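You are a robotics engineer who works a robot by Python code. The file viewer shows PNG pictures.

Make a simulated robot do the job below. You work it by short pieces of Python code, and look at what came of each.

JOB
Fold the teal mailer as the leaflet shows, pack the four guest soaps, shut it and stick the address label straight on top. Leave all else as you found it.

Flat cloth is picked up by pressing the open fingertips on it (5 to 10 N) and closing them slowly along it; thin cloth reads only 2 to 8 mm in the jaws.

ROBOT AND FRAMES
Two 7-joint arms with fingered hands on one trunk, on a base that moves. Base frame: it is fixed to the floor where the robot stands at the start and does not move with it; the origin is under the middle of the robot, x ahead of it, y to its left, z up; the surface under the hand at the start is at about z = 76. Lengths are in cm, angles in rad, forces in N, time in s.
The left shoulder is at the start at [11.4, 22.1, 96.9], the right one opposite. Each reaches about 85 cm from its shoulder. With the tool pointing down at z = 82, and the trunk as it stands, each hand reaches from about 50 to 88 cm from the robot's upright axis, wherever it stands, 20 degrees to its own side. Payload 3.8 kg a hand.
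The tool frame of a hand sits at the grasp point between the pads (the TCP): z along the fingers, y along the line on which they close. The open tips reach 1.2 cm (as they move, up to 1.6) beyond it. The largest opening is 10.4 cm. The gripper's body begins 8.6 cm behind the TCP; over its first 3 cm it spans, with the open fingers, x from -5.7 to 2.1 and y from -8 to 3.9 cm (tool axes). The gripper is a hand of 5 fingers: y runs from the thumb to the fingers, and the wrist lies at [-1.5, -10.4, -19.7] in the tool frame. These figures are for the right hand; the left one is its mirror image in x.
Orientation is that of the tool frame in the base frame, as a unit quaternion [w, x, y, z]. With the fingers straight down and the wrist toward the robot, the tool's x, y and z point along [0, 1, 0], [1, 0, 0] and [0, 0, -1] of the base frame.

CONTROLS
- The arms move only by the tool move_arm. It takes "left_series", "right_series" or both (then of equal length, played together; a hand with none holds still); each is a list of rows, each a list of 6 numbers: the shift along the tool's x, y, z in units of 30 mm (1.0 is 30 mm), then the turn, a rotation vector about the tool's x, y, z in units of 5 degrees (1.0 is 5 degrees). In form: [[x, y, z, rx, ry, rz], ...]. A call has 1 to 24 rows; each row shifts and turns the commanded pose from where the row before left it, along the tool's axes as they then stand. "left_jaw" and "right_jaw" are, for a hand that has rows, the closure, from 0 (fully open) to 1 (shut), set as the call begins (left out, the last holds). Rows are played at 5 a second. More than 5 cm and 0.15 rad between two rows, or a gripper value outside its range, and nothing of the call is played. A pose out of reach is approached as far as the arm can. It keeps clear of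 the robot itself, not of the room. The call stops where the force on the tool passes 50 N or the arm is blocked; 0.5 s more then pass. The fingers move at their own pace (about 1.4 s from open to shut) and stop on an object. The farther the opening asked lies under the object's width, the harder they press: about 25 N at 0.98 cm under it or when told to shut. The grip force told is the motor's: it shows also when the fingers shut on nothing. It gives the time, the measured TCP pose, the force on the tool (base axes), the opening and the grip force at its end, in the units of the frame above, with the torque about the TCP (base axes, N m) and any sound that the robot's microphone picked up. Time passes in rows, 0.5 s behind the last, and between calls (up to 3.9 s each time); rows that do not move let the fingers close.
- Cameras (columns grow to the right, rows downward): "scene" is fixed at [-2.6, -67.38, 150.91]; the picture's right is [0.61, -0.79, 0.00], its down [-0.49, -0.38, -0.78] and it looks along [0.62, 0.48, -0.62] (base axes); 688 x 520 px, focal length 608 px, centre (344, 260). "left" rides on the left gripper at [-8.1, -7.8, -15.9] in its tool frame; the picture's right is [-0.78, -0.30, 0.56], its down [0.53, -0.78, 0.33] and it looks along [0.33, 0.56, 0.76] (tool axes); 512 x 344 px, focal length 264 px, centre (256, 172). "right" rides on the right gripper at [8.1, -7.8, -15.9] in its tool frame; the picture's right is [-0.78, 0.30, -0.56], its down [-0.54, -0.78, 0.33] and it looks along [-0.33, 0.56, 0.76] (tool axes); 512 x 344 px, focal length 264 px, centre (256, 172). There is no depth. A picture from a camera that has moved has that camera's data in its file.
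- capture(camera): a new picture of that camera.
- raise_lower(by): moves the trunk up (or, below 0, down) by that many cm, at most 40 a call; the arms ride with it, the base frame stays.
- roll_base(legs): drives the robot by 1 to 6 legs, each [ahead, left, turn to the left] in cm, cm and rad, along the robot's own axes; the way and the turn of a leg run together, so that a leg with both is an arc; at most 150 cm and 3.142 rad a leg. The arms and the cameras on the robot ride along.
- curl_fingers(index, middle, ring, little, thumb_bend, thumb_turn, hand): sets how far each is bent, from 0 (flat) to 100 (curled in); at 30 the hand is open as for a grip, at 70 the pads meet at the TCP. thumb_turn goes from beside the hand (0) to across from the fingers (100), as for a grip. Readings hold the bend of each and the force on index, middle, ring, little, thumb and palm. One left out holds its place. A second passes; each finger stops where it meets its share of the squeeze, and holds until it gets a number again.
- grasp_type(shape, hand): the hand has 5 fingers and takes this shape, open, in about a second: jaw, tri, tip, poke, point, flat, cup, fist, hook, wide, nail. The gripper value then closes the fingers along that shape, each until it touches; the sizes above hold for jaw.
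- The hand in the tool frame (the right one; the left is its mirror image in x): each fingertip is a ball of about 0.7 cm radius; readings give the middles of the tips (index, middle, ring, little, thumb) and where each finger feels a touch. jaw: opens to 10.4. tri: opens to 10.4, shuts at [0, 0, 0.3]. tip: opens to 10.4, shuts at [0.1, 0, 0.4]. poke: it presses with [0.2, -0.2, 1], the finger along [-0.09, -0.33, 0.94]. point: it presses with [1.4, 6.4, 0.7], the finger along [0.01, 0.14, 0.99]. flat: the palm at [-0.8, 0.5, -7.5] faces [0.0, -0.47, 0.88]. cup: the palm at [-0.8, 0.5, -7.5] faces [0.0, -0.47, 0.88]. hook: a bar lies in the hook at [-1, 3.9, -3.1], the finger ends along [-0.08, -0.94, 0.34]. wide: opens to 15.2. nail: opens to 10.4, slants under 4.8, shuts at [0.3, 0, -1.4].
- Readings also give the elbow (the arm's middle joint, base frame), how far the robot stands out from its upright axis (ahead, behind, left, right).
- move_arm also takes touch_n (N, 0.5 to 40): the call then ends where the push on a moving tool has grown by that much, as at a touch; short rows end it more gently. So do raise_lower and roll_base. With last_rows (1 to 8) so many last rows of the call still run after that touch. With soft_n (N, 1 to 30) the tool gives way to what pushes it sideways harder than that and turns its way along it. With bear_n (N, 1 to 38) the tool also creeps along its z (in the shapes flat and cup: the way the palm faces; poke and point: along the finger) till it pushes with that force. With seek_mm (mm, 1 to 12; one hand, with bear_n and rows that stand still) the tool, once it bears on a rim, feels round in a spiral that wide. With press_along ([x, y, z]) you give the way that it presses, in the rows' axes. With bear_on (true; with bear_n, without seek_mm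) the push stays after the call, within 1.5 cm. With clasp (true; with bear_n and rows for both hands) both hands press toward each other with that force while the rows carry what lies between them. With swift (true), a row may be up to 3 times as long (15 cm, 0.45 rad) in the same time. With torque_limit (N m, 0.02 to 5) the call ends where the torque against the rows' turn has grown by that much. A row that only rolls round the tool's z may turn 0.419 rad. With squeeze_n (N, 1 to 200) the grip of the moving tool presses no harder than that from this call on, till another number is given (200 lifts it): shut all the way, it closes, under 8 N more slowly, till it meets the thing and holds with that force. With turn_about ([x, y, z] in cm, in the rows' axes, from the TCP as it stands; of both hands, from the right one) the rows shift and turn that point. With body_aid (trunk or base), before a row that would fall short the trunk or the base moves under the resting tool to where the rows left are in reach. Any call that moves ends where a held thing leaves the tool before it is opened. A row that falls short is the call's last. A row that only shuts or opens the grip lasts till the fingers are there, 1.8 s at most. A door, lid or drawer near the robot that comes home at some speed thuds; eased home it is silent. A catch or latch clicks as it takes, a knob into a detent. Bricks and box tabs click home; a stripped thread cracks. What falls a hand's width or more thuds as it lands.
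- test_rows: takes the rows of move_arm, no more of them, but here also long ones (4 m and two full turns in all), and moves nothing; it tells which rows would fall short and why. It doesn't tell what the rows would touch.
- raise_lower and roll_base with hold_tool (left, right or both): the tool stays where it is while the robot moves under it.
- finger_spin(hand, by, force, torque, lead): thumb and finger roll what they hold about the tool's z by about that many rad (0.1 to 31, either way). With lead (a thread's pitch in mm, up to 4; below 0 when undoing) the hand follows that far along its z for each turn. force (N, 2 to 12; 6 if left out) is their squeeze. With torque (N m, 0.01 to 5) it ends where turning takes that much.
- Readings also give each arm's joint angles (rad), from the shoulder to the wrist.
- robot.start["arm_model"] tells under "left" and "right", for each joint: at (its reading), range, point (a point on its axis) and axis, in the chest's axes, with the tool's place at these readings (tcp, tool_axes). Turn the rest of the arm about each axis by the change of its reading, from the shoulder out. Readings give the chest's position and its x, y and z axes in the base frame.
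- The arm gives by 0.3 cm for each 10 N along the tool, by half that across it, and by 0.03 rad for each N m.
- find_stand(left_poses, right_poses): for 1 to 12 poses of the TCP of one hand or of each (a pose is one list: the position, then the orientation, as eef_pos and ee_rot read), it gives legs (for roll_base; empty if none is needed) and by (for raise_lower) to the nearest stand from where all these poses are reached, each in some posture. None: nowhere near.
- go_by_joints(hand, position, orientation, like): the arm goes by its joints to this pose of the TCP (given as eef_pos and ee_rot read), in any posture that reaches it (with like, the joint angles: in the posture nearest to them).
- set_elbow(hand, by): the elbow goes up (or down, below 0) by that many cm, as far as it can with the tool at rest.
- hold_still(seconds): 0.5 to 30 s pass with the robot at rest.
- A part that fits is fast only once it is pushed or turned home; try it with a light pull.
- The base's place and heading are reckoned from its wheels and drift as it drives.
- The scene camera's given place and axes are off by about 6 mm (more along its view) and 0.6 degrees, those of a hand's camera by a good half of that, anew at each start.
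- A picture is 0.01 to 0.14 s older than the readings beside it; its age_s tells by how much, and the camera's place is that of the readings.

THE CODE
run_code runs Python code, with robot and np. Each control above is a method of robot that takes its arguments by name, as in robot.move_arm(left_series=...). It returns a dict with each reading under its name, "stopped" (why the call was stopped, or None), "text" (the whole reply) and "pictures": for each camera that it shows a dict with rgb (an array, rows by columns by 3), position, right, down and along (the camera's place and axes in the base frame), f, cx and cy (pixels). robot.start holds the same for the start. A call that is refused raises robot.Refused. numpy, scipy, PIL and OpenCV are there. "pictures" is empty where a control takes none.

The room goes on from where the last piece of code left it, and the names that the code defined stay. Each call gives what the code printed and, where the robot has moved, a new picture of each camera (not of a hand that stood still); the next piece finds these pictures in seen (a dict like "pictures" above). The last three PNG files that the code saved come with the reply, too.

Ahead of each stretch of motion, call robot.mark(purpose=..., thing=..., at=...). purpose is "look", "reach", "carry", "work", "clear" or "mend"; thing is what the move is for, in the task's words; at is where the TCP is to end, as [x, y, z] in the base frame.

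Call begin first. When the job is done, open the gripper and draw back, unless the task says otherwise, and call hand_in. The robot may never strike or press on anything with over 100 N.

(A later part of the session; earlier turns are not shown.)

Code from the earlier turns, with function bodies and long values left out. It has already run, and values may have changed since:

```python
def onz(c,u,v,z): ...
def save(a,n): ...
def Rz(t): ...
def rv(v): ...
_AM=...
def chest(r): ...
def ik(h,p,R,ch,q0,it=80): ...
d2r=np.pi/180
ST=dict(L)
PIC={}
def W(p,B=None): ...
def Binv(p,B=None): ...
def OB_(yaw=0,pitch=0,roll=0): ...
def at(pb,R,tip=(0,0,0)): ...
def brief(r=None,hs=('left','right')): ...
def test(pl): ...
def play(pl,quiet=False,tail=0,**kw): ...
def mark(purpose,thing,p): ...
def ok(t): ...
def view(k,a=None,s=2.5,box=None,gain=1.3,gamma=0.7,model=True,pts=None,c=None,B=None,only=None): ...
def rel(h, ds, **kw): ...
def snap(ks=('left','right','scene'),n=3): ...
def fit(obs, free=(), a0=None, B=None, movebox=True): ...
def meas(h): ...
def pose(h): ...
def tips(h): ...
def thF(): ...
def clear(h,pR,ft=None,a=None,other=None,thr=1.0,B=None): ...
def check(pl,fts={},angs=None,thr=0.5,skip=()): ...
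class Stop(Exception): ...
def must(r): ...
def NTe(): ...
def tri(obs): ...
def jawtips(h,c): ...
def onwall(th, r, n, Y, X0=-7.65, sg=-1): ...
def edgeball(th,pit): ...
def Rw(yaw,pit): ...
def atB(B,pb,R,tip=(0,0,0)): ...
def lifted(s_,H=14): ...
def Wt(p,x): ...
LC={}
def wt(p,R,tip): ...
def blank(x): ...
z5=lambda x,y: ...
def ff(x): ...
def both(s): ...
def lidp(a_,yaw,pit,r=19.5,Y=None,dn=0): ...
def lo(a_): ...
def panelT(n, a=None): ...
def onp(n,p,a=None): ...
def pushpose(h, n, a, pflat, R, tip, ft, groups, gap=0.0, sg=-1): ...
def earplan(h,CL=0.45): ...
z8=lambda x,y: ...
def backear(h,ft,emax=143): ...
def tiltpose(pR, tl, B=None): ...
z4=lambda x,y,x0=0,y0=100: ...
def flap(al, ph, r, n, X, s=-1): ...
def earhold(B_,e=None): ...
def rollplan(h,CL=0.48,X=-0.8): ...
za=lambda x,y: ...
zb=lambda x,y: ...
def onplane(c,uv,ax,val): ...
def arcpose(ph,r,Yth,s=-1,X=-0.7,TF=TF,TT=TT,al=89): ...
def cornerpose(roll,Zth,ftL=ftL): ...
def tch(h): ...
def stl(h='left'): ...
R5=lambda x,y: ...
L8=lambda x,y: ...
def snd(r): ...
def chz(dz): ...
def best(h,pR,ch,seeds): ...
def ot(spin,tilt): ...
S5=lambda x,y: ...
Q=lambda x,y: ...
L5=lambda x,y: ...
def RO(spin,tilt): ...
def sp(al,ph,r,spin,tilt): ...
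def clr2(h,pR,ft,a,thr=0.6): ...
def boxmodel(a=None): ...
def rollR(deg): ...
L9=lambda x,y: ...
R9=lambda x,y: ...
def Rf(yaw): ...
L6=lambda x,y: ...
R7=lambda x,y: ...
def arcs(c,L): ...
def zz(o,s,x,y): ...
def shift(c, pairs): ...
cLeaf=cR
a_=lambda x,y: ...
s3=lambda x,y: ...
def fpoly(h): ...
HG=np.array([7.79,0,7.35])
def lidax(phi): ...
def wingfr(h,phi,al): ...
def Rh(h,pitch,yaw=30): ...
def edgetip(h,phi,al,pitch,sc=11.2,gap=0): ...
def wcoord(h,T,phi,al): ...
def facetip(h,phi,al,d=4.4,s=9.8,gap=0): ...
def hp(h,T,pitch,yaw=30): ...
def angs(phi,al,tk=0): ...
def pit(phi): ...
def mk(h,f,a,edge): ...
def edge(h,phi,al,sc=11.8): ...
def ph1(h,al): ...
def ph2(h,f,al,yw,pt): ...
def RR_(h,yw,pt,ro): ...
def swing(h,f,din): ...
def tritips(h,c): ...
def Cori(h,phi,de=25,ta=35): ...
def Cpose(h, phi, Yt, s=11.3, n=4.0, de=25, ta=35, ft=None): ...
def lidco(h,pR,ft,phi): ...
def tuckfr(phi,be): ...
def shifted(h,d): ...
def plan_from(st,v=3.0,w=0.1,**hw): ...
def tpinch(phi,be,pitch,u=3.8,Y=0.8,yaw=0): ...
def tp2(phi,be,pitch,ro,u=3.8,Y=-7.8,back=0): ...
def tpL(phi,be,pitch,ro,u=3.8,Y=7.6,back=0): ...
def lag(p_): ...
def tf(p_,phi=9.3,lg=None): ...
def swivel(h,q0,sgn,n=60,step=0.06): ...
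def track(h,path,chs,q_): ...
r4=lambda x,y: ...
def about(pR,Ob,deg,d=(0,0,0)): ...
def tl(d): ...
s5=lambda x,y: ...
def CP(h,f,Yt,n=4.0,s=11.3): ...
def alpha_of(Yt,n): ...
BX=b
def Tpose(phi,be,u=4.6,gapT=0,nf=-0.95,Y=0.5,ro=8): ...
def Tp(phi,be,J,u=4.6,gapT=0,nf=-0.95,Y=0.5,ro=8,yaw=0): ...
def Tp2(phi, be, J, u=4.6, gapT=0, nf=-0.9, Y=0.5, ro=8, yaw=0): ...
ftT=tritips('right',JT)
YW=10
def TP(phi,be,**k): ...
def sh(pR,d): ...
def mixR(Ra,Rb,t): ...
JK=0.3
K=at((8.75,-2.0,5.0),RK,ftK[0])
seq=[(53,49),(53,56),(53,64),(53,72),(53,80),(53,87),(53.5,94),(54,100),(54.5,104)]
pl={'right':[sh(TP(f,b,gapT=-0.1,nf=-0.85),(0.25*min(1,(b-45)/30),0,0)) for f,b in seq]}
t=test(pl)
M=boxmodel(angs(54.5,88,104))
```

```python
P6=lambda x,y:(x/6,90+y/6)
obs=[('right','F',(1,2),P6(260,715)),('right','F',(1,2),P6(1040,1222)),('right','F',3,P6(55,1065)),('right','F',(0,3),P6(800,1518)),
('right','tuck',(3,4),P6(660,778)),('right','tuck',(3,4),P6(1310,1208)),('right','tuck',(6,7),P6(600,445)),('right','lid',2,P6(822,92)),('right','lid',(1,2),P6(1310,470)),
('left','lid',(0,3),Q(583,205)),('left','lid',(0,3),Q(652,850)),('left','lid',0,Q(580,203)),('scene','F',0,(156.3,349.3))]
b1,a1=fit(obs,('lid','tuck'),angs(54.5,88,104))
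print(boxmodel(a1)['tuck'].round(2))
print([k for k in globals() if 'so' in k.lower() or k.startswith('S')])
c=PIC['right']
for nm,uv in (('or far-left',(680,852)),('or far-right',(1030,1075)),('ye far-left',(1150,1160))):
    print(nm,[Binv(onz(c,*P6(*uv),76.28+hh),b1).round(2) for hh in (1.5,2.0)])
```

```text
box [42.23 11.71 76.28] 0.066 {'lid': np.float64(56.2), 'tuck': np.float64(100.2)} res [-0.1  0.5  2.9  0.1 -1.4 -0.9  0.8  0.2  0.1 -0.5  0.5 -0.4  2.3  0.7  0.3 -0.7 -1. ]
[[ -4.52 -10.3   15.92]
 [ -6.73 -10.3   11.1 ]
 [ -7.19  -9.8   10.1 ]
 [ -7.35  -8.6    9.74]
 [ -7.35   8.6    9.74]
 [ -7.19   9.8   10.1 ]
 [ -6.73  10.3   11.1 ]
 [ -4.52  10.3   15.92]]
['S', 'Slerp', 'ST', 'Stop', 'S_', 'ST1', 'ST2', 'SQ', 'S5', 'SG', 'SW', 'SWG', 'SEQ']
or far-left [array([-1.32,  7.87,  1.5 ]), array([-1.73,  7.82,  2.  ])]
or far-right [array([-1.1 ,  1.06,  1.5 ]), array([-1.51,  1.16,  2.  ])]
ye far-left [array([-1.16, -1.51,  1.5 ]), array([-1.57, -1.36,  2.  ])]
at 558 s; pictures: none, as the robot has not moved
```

```python
BX['c']=b1['c']; BX['th']=b1['th']
seq=[(56,105.5),(58.5,107.5),(61,109),(63.5,109),(66,109),(68,109)]
pl={'right':[sh(TP(f,b,gapT=-0.1,nf=-0.85,Y=0.08),(0.12,0,0)) for f,b in seq]}
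check(pl,{'right':ftT},[angs(f,88,b) for f,b in seq],0.6); t=test(pl)
if ok(t):
    mark('work','tuck of the teal mailer',pl['right'][-1][0])
    r=play(pl); brief()
    print(tips('right'),tch('right'),tch('left'))
    snap()
    A=angs(68,88,107)
    save(view('scene',A,s=4,box=(0,150,260,380)),'s.png'); save(view('right',A),'r.png')
```

```text
check right {'tht-tuck': (-0.2, 3), 'f2-lid': (-0.1, 5), 'f2-tuck': (-0.1, 5), 'f0t-lid': (0.1, 0), 'f1t-lid': (0.2, 1), 'tht-F': (0.4, 5)}
test 6 rows: every row is in reach
right fingertips at the last pose, as now bent (base frame): [[39.8, 13.4, 88.6], [40.1, 11.6, 88.7], [34.0, 8.5, 90.7], [33.8, 7.3, 91.2], [35.3, 11.4, 84.7]]
t 559.9 stopped: None
  right B [-4.86  0.39 10.64] F [-1.8, -0.6, 2.0] T [-0.02, 0.1, 0.0] gap 4.86 ff [0.6, 0.2, 0.0, 0.1, 3.2, 0.0] q [1.64, 0.02, -2.05, 2.19, -0.01, -1.9, 2.0]
   ['left_touch: [[-1.62, 4.55, -2.03], -, -, -, [-1.04, -4.44, -3.88]]', 'right_touch: [[0.9, 2.61, 0.57], -, -, -, [-0.05, -2.79, 0.86]]', "right joints allow a turn about the tool's z of: [0.175, -2.443]", 'stops so far: 1, the hardest at 52 N']
t 559.9 stopped: None
  left B [9.34 2.62 4.36] F [0.6, 0.6, -0.4] T [0.01, 0.06, -0.04] gap 7.27 ff [1.4, 0.0, 0.0, 0.1, 0.3, 0.1] q [-0.92, 2.42, 0.48, 1.66, 0.18, 0.58, 1.15]
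  right B [-4.86  0.39 10.64] F [-1.8, -0.6, 2.0] T [-0.02, 0.1, 0.0] gap 4.86 ff [0.6, 0.2, 0.0, 0.1, 3.2, 0.0] q [1.64, 0.02, -2.05, 2.19, -0.01, -1.9, 2.0]
[[-2.41  1.78 12.54]
 [-2.19 -0.03 12.52]
 [-8.45 -2.85 14.52]
 [-8.88 -3.96 14.91]
 [-7.17 -0.    8.43]] [[-2.75, 1.69, 11.94], None, None, None, [-6.46, 0.04, 8.25]] [[7.84, -1.54, 7.17], None, None, None, [7.72, 7.66, 7.15]]
at 560 s; pictures: scene, right, left, s.png, r.png
```

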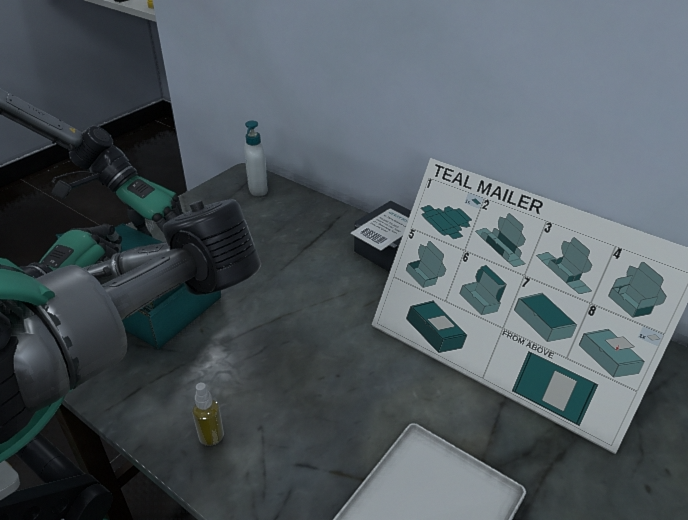

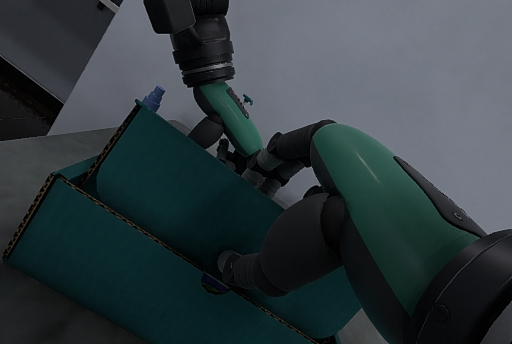

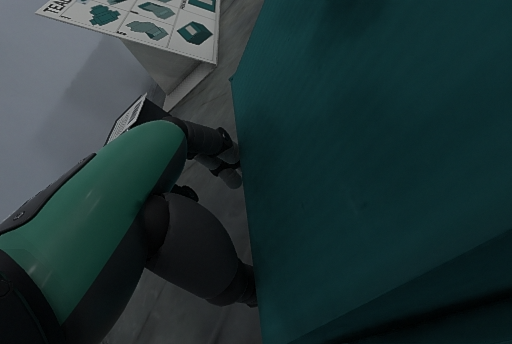

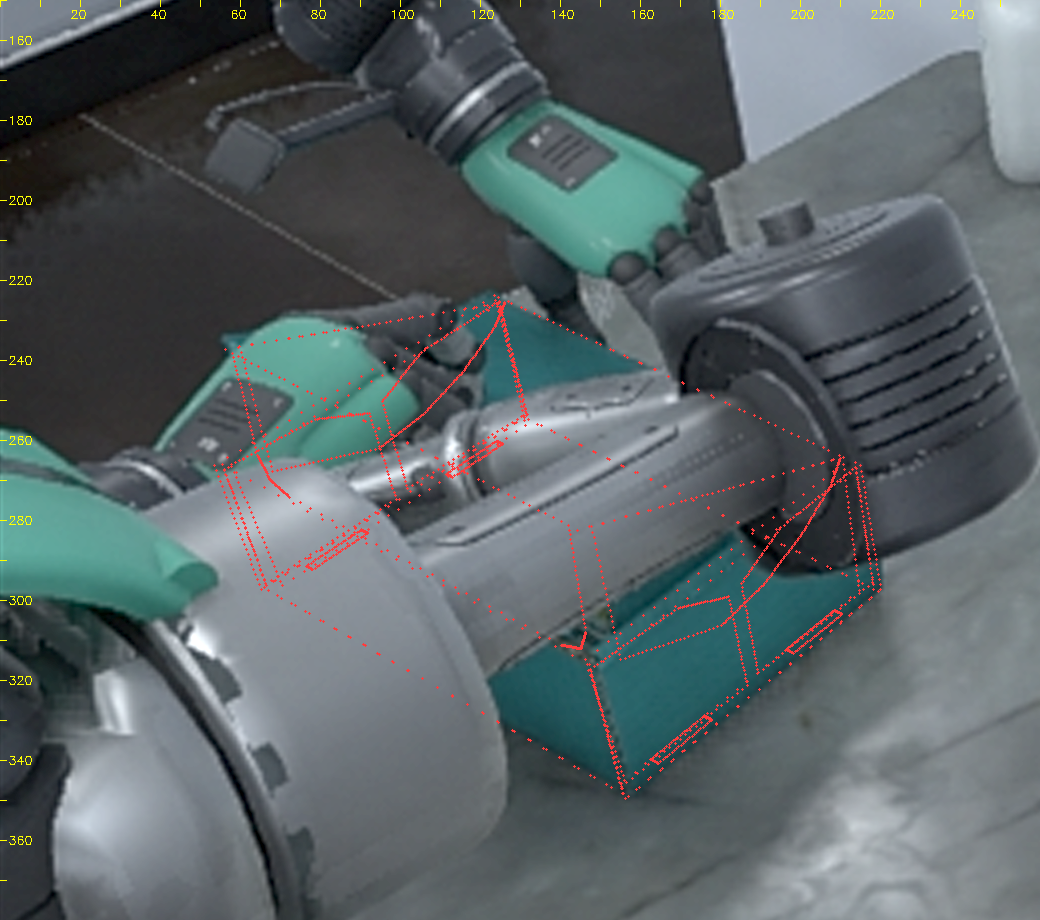

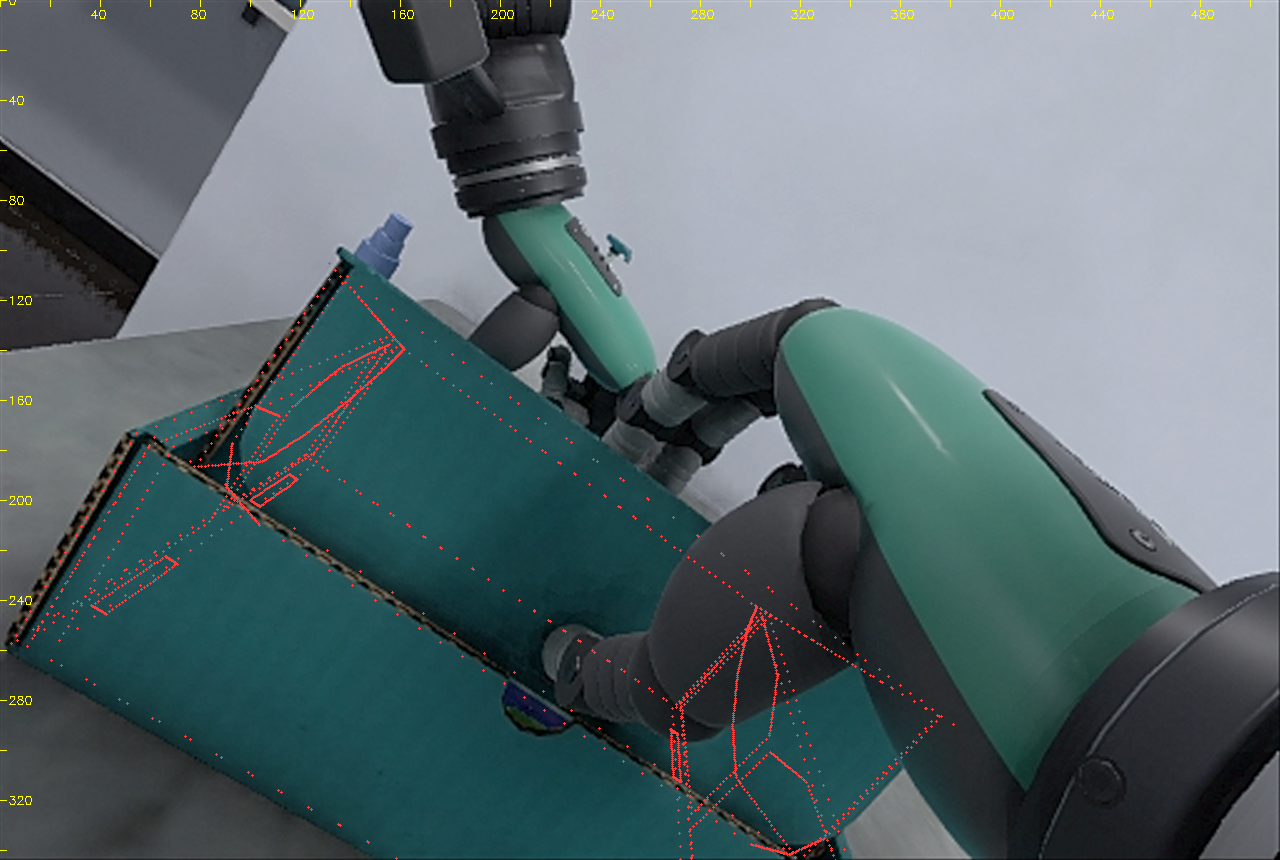

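```python
def LPz(phi,pt,s=11.3,nf=-0.85,Y=1.75,yaw=YW):
    s_,n_=lidax(phi); return at(HG+s*s_+nf*n_+[0,Y,0],OB_(yaw,pt,0),ftT[0])
print(lidco('right',meas('right'),np.array(ST['right_fingertips']),66.5))
seq=[(68.5,37.5),(71,32),(74,26.5),(78,21),(82,17),(85.5,15),(88,14)]
pl={'right':[LPz(f,p,s=11.4) for f,p in seq]}
for (f,p),pR in zip(seq,pl['right']): print(f,Binv(ftT@pR[1].T+pR[0]).round(1)[[0,1,4]].tolist(),clear('right',pR,ftT,angs(f,88,90+max(0,(90-f)*0.6)),None,0.7))
t=test(pl)
```

```text
[[11.43 -0.69 -1.78]
 [11.21 -0.77  0.03]
 [17.75 -0.1   2.85]
 [18.3  -0.29  3.96]
 [14.15  4.97  0.  ]]
68.5 [[-2.5, 1.7, 12.3], [-2.2, 0.0, 12.3], [-7.3, 0.0, 8.6]] {'tht-tuck': -0.3, 'f1t-lid': 0.1, 'f2-lid': 0.1, 'f0t-lid': 0.1, 'f2-tuck': 0.1, 'tht-F': 0.4}
71 [[-2.7, 1.7, 11.9], [-2.4, 0.0, 11.8], [-7.9, -0.0, 8.6]] {'f1t-lid': 0.1, 'f0t-lid': 0.1, 'tht-tuck': 0.2, 'tht-F': 0.5, 'f2-lid': 0.5, 'f2-tuck': 0.5}
74 [[-2.9, 1.8, 11.3], [-2.6, 0.0, 11.3], [-8.4, -0.1, 8.6]] {'f1t-lid': 0.1, 'f0t-lid': 0.1, 'tht-F': 0.6, 'tht-tuck': 0.6}
78 [[-3.2, 1.8, 10.6], [-2.9, 0.0, 10.5], [-8.9, -0.1, 8.4]] {'f1t-lid': 0.1, 'f0t-lid': 0.1}
82 [[-3.4, 1.7, 9.8], [-3.1, 0.0, 9.8], [-9.2, -0.2, 8.0]] {'f1t-lid': 0.1, 'f0t-lid': 0.1}
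85.5 [[-3.5, 1.7, 9.1], [-3.2, 0.0, 9.1], [-9.4, -0.2, 7.6]] {'f1t-lid': 0.1, 'f0t-lid': 0.1}
88 [[-3.6, 1.8, 8.6], [-3.3, 0.0, 8.6], [-9.5, -0.2, 7.2]] {'f1t-lid': 0.0, 'f0t-lid': 0.1}
test 7 rows: every row is in reach
right fingertips at the last pose, as now bent (base frame): [[38.7, 13.4, 84.9], [39.0, 11.6, 85.0], [34.4, 8.9, 89.7], [34.4, 7.7, 90.4], [32.9, 11.0, 83.5]]
at 560 s; pictures: scene
```

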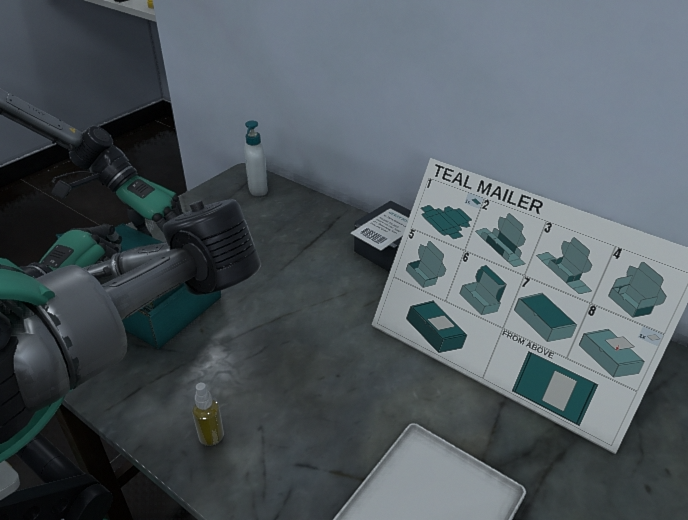

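```python
mark('work','lid of the teal mailer',pl['right'][-1][0])
r=play(pl,touch_n=12); brief()
print(tips('right'),tch('right'))
snap()
A=angs(88,88,90)
save(view('scene',A,s=4,box=(0,150,260,380)),'s.png'); save(view('left',A),'l.png'); save(view('right',A),'r.png')
```

```text
t 561.9 stopped: None
  right B [-6.26  0.56  8.5 ] F [1.7, -0.4, 2.4] T [0.01, -0.11, 0.02] gap 4.85 ff [0.0, 3.2, 0.0, 0.1, 0.0, 0.0] q [1.57, 0.13, -1.8, 2.16, 0.42, -1.72, 1.82]
   ['left_touch: [[-1.77, 4.61, -2.08], -, -, -, -]', 'right_touch: [-, [-0.59, 3.13, 1.16], -, -, -]', "right joints allow a turn about the tool's z of: [1.222, -1.396]", 'stops so far: 1, the hardest at 52 N']
t 561.9 stopped: None
  left B [9.39 2.58 4.39] F [-0.5, 1.6, 1.0] T [-0.03, 0.01, 0.01] gap 7.32 ff [0.7, 0.0, 0.1, 0.1, 0.0, 0.1] q [-0.92, 2.42, 0.48, 1.66, 0.18, 0.58, 1.15]
  right B [-6.26  0.56  8.5 ] F [1.7, -0.4, 2.4] T [0.01, -0.11, 0.02] gap 4.85 ff [0.0, 3.2, 0.0, 0.1, 0.0, 0.0] q [1.57, 0.13, -1.8, 2.16, 0.42, -1.72, 1.82]
[[-3.46  1.96  8.85]
 [-2.96  0.18  8.9 ]
 [-7.83 -2.13 13.73]
 [-8.   -3.34 14.4 ]
 [-9.25  0.06  7.51]] [None, [-2.87, 0.52, 8.21], None, None, None]
at 562 s; pictures: scene, right, s.png, l.png, r.png
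```

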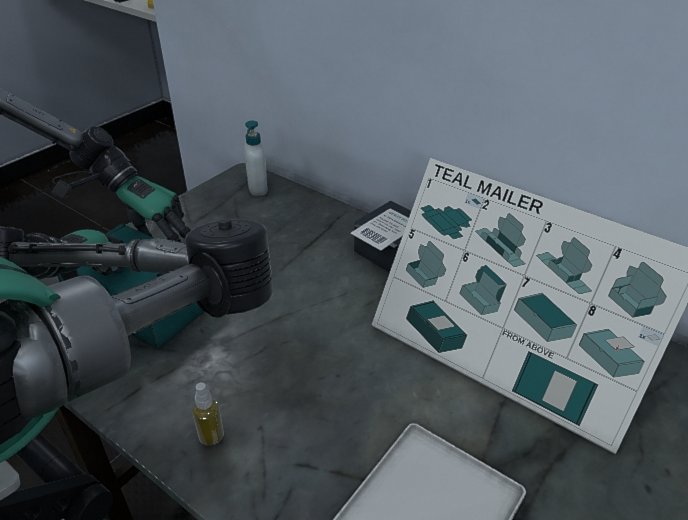

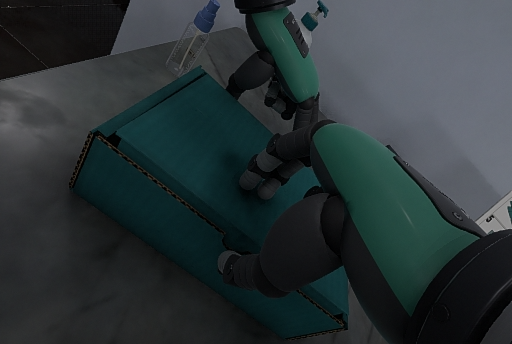

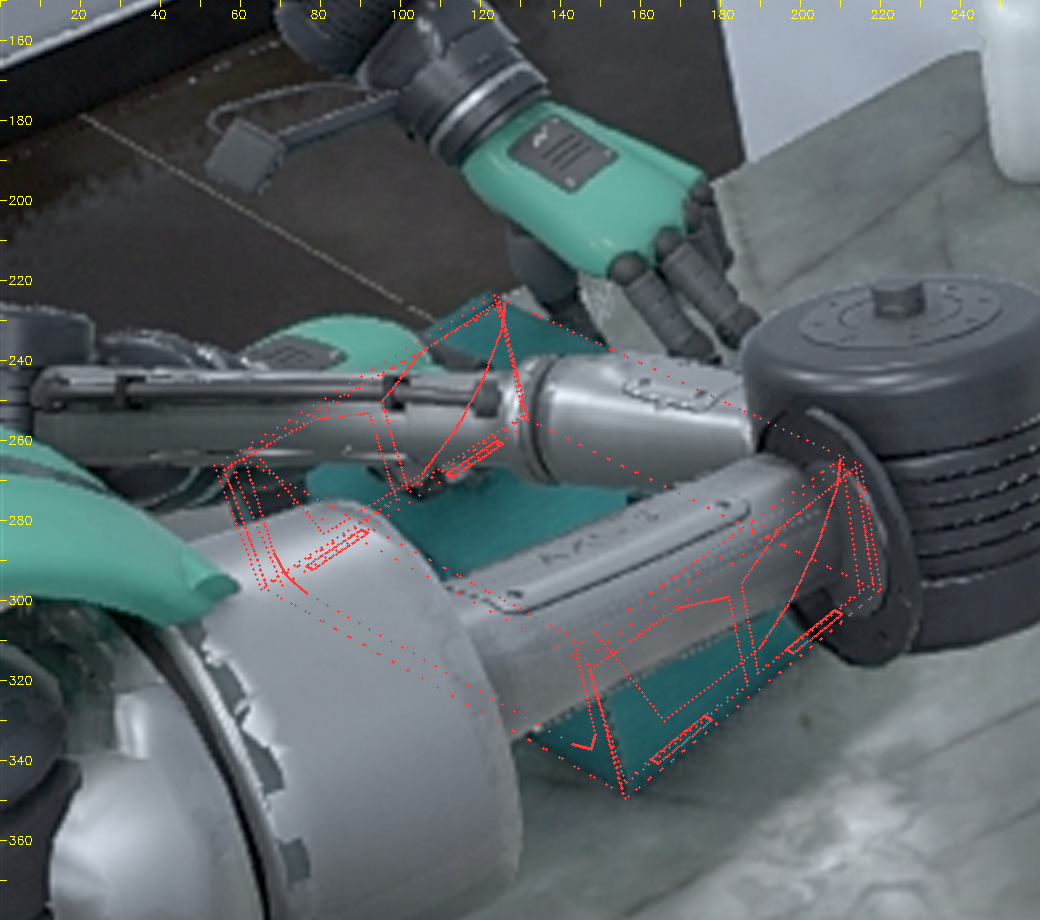

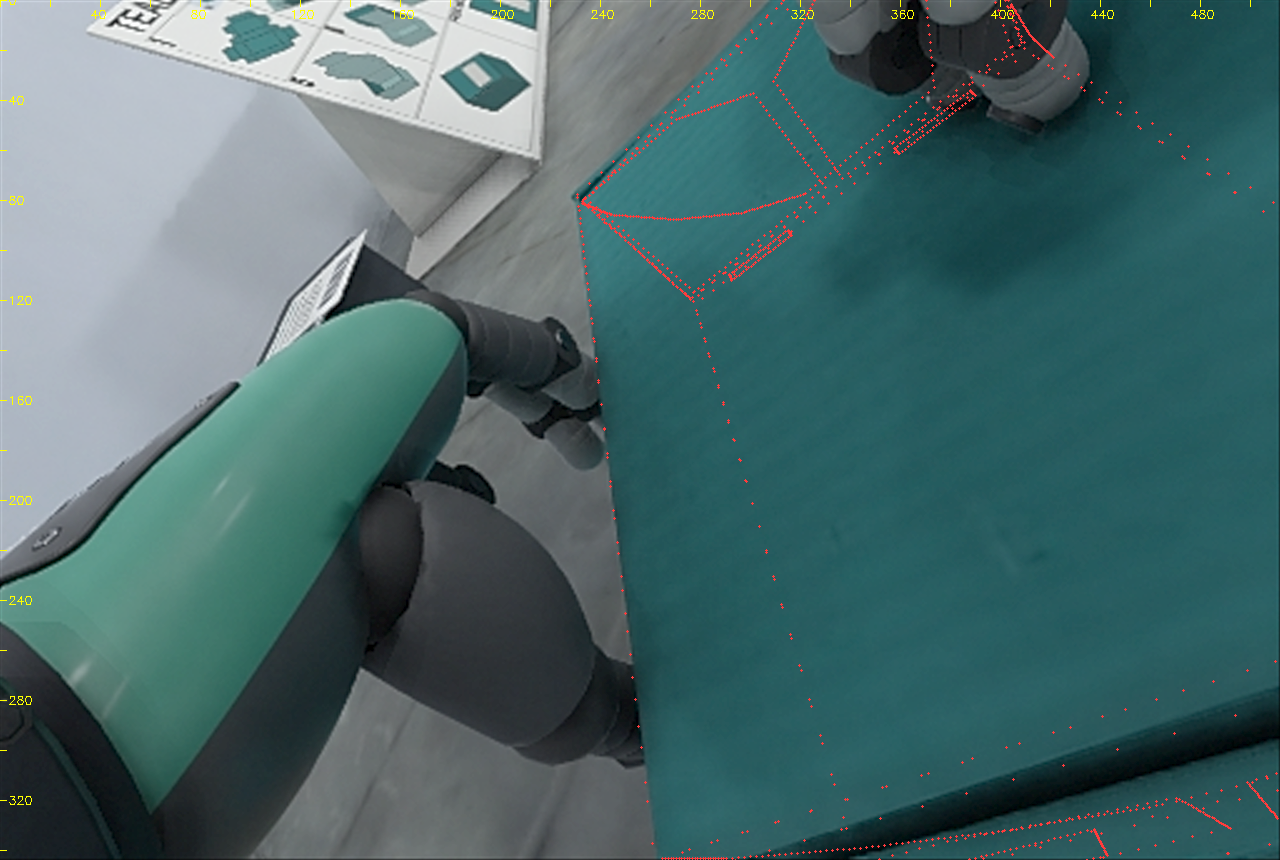

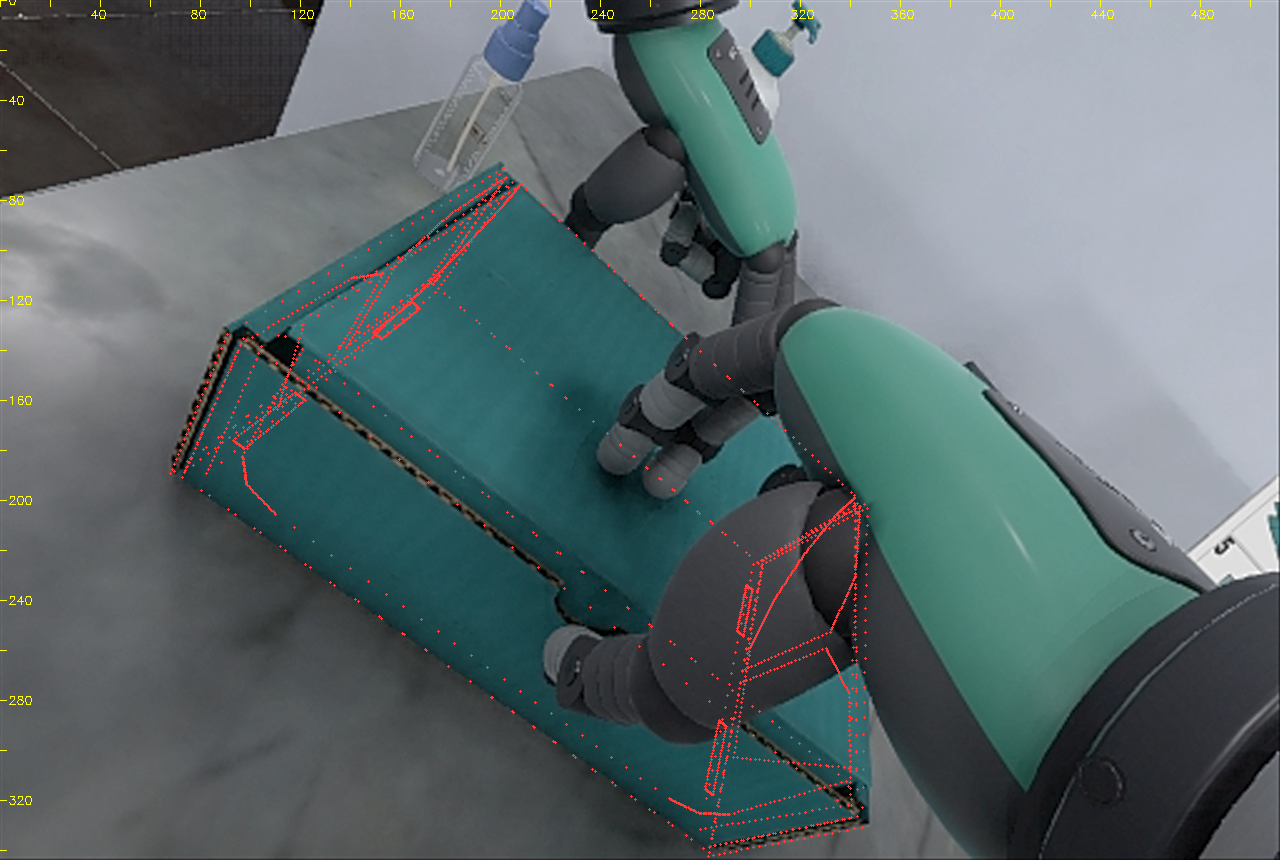

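```python
mark('work','lid of the teal mailer',pose('right')[0]+[0,0,-0.95])
r=rel('right',[(-0.02,0,-0.25)]*3+[(0,0,-0.2)],touch_n=6)
print(tips('right'),tch('right'),snd(r))
snap()
A=angs(90,88,90)
save(view('left',A,model=False),'l.png'); save(view('right',A,model=False),'r.png')
```

```text
t 563.1 stopped: None
  right B [-6.38  0.59  7.35] F [-0.1, 0.5, 3.1] T [-0.04, -0.08, 0.07] gap 4.69 ff [0.1, 3.2, 0.1, 0.0, 0.0, 0.0] q [1.56, 0.13, -1.82, 2.16, 0.39, -1.7, 1.83]
   ['left_touch: [[-1.61, 4.62, -2.07], -, -, -, -]', 'right_touch: [-, [-1.18, 2.81, 1.2], -, -, -]', "right joints allow a turn about the tool's z of: [1.222, -1.571]", 'stops so far: 1, the hardest at 52 N']
[[-3.56  1.99  7.79]
 [-3.44  0.23  7.73]
 [-7.98 -2.09 12.61]
 [-8.15 -3.3  13.27]
 [-9.4   0.11  6.38]] [None, [-3.22, -0.05, 6.98], None, None, None] None
at 563 s; pictures: scene, right, l.png, r.png
```

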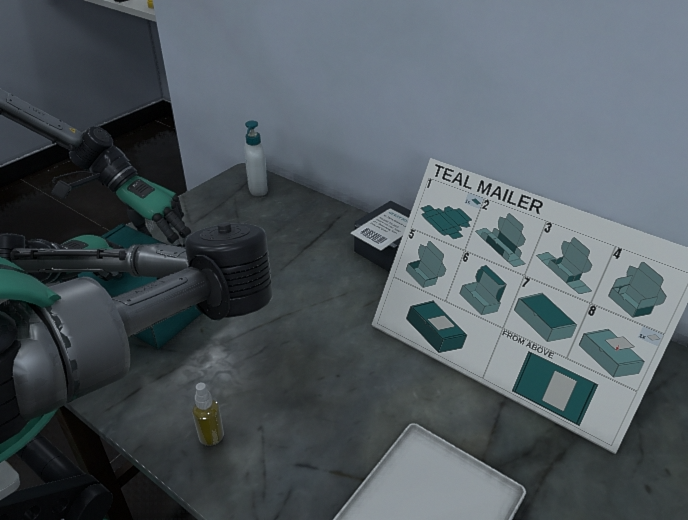

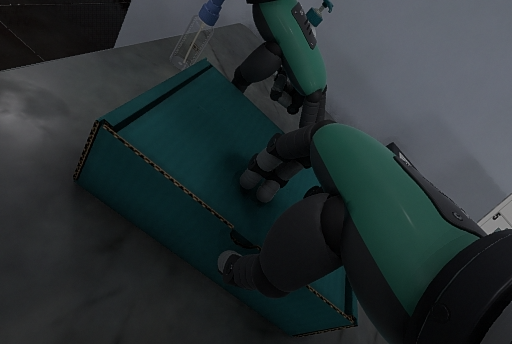

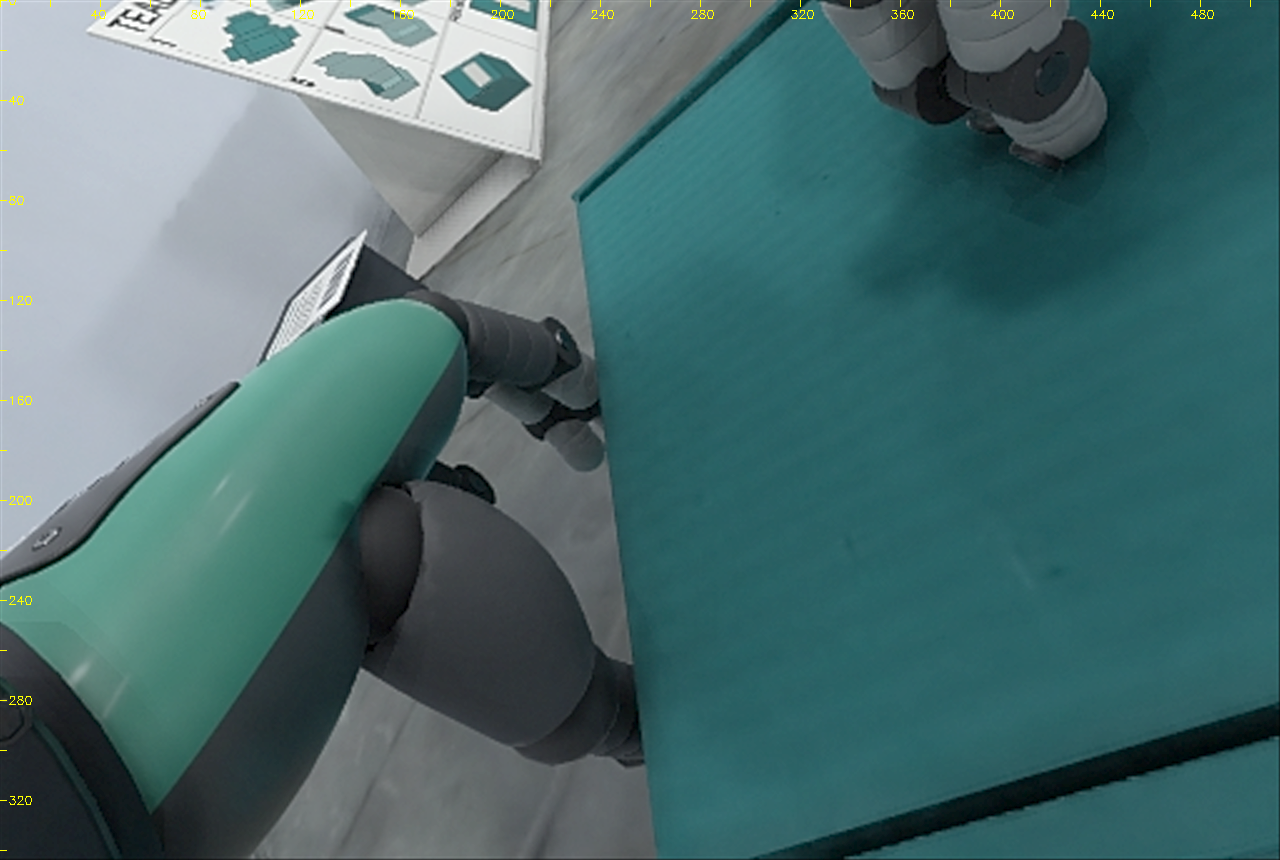

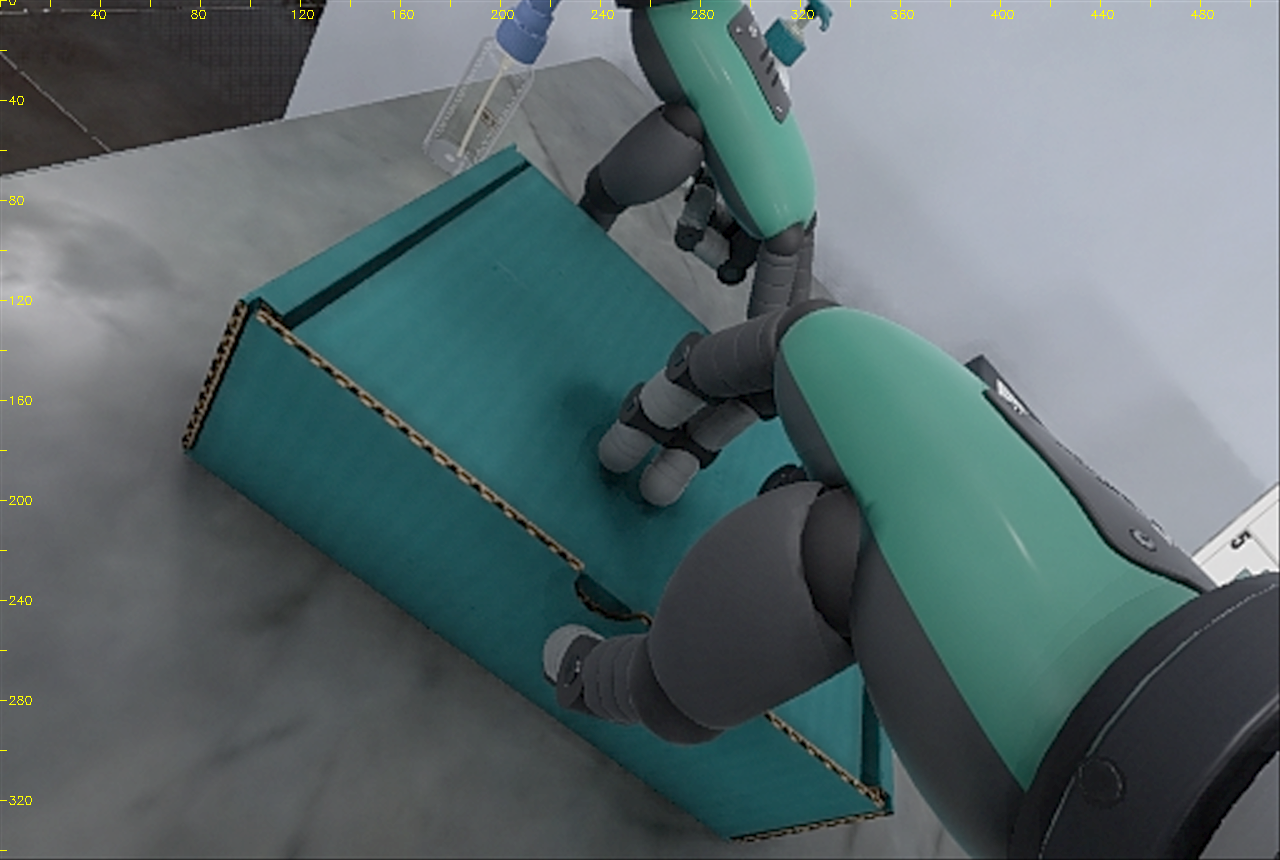

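```python
save(view('right',c=cLeaf,model=False),'a.png')
save(view('scene',s=6,box=(390,280,610,440),model=False),'b.png')
save(view('scene',s=10,box=(335,185,435,290),model=False),'c.png')
print(LC)
```

```text
{'nearL': array([ 73.36, -12.33,  83.57]), 'nearR': array([ 72.37, -20.01,  83.55]), 'farL': array([ 84.95, -13.75,  83.74]), 'dispFarL': array([ 87.79, -12.01,  83.41]), 'dispBotL': array([ 77.01, -10.76,  76.33])}
at 563 s; pictures: a.png, b.png, c.png
```

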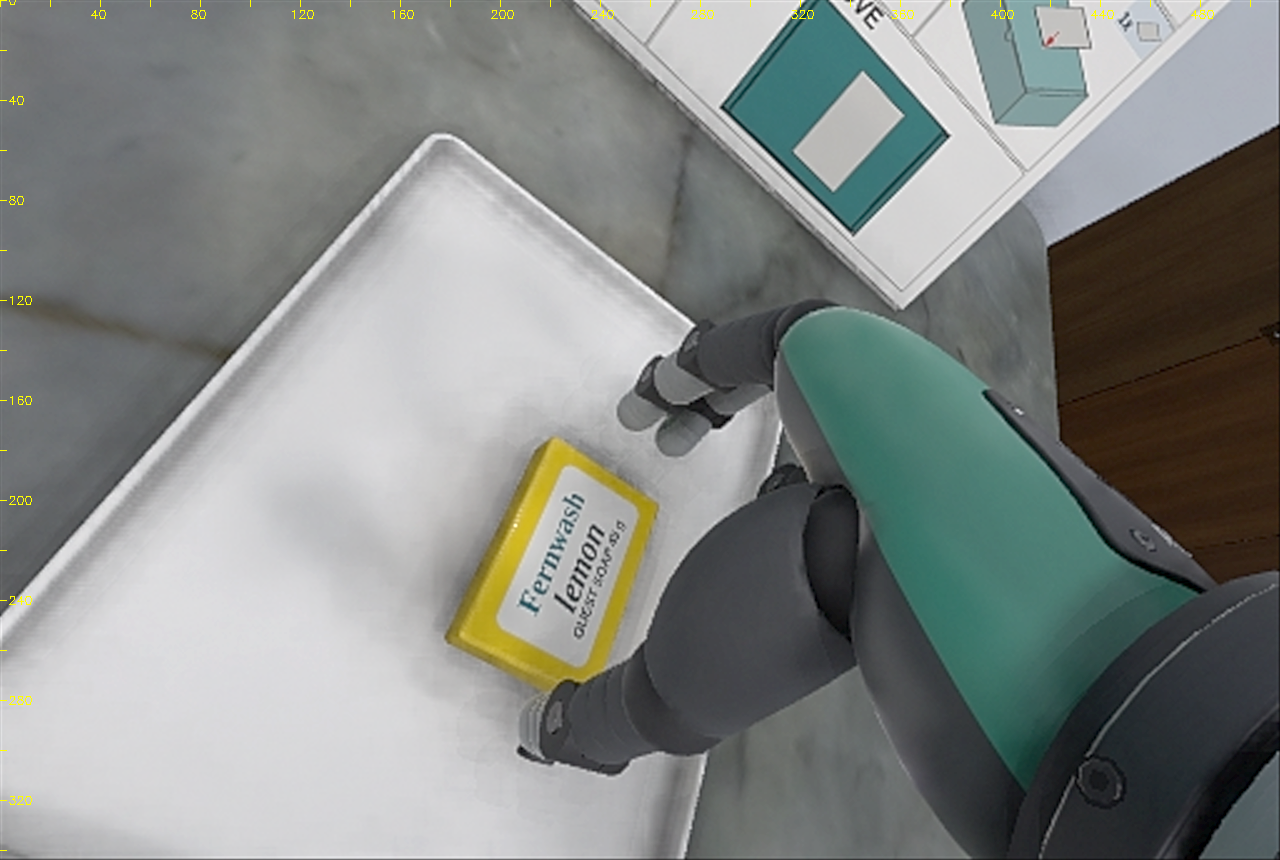

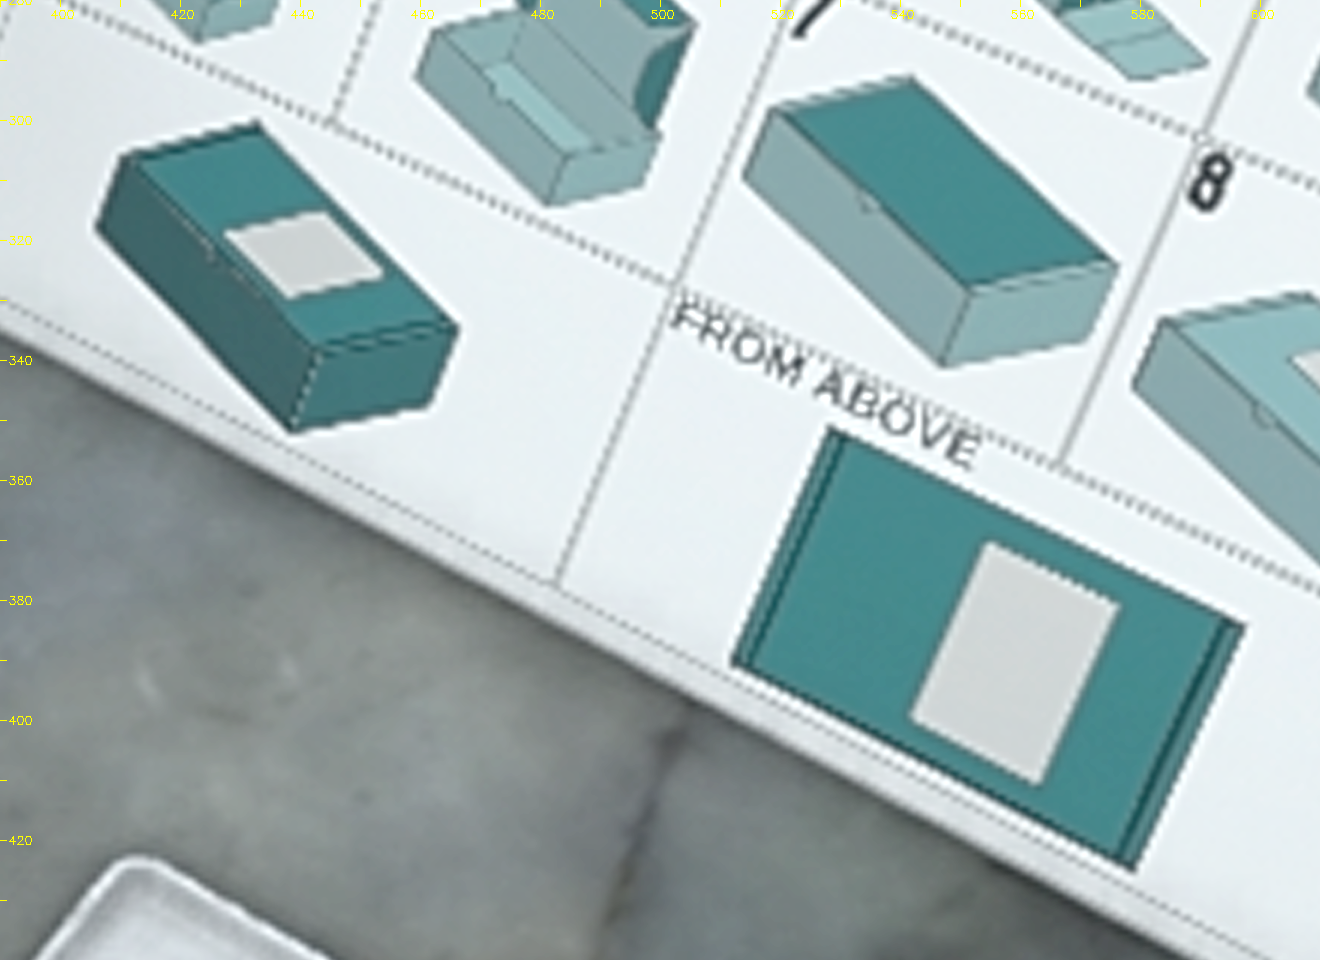

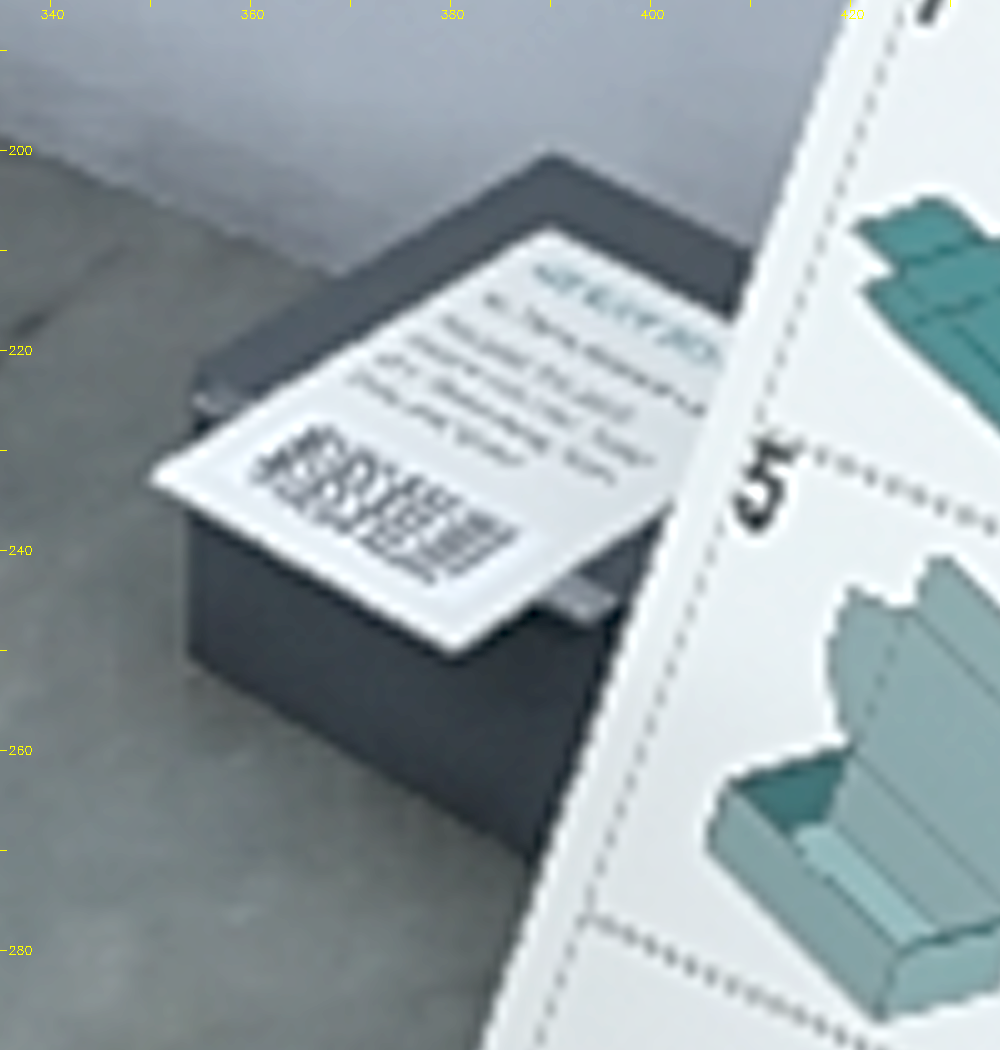

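```python
print(_AM['right']['rg'].round(2)); print(_AM['left']['rg'].round(2))
print(ST['right_elbow'],ST['chest position'])
def SUP(yaw,tilt=0,bank=0):
    # palm up: z forward (heading yaw, rad), tilted down by tilt deg; y down
    R=np.column_stack([[0,-1,0],[0,0,-1],[1,0,0]]).astype(float)
    return Rz(yaw)@rv([0,tilt*d2r,0])@rv([bank*d2r,0,0])@R
LY=-0.122; LN=np.array([72.87,-16.17,83.58]); LA=np.array([np.cos(LY),np.sin(LY),0])
rng=np.random.default_rng(0)
def sols(h,pR,ch,n=40):
    out=[]; rg=_AM[h]['rg']
    for i in range(n):
        q,e,m,pts=ik(h,pR[0],pR[1],ch,rg[:,0]+(rg[:,1]-rg[:,0])*rng.uniform(.1,.9,7),it=120)
        if e<0.2 and not any(np.abs(q-o[0]).max()<0.5 for o in out): out.append((q,m,pts))
    return sorted(out,key=lambda o:-o[1])
G=(LN+0.9*LA,SUP(LY)); Pz=(W((-5.0,-1.85,10.8)),SUP(BX['th'],18))
for nm,pR in (('grip',G),('place',Pz)):
    print(nm)
    for q,m,pts in sols('right',pR,chest(ST))[:10]: print('  ',q.round(2),round(m,2),'elbow',pts[3].round(0),'wrist',pts[5].round(0))
```

```text
[[-1.15  2.97]
 [-0.4   2.57]
 [-2.57  2.57]
 [ 0.03  2.51]
 [-2.86  2.86]
 [-2.01  2.01]
 [-3.    3.  ]]
[[-1.15  2.97]
 [-0.4   2.57]
 [-2.57  2.57]
 [ 0.03  2.51]
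 [-2.86  2.86]
 [-2.01  2.01]
 [-3.    3.  ]]
[34.94, -22.88, 104.8] [2.17, -0.03, 112.23]
grip
   [ 1.19  0.49 -1.25  1.34  0.25 -1.   -1.95] 0.9 elbow [ 29. -34.  98.] wrist [ 54. -12.  94.]
   [ 1.6   0.5  -1.87  1.34 -2.66  0.89  1.57] 0.2 elbow [ 33. -34. 107.] wrist [ 54. -12.  94.]
   [ 0.67 -0.22 -0.03  1.34  2.75  0.94  0.24] 0.11 elbow [ 22. -16.  88.] wrist [ 54. -12.  94.]
place
   [ 1.88 -0.05 -1.89  2.07  0.99 -1.54 -0.99] 0.35 elbow [ 35. -18. 114.] wrist [ 22.  10. 103.]
   [ 1.93 -0.06 -1.91  2.07 -2.12  1.5   2.17] 0.34 elbow [ 35. -17. 116.] wrist [ 22.  10. 103.]
   [ 0.37 -0.15 -1.14  2.07 -0.46 -1.95 -2.3 ] 0.06 elbow [ 13. -15.  84.] wrist [ 22.  10. 103.]
   [-0.07 -0.38 -1.02  2.07  2.28  1.68  0.49] 0.02 elbow [ 1. -9. 86.] wrist [ 22.  10. 103.]
at 563 s; pictures: none, as the robot has not moved
```

```python
pr=pose('right')
mark('clear','lid of the teal mailer',pr[0]+[0,0,6])
r=rel('right',[(0,0,0.6),(-0.1,-0.1,1.4),(0,-0.4,2.0),(0.1,-0.6,2.0)])
snap()
A=angs(90,88,90)
save(view('scene',A,s=4,box=(0,150,260,380),model=False),'s.png'); save(view('left',A,model=False),'l.png'); save(view('right',A,model=False),'r.png')
```

```text
t 564.2 stopped: None
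  right B [-6.36 -0.71 13.4 ] F [0.3, 0.8, 0.3] T [0.01, 0.03, -0.01] gap 4.78 ff [0.1, 0.1, 0.0, 0.0, 0.1, 0.1] q [1.64, 0.18, -1.68, 2.25, 0.53, -1.77, 1.77]
   ['left_touch: [[-1.72, 4.54, -2.13], -, -, -, -]', "right joints allow a turn about the tool's z of: [1.222, -4.538]", 'stops so far: 1, the hardest at 52 N']
at 564 s; pictures: scene, right, s.png, l.png, r.png
```

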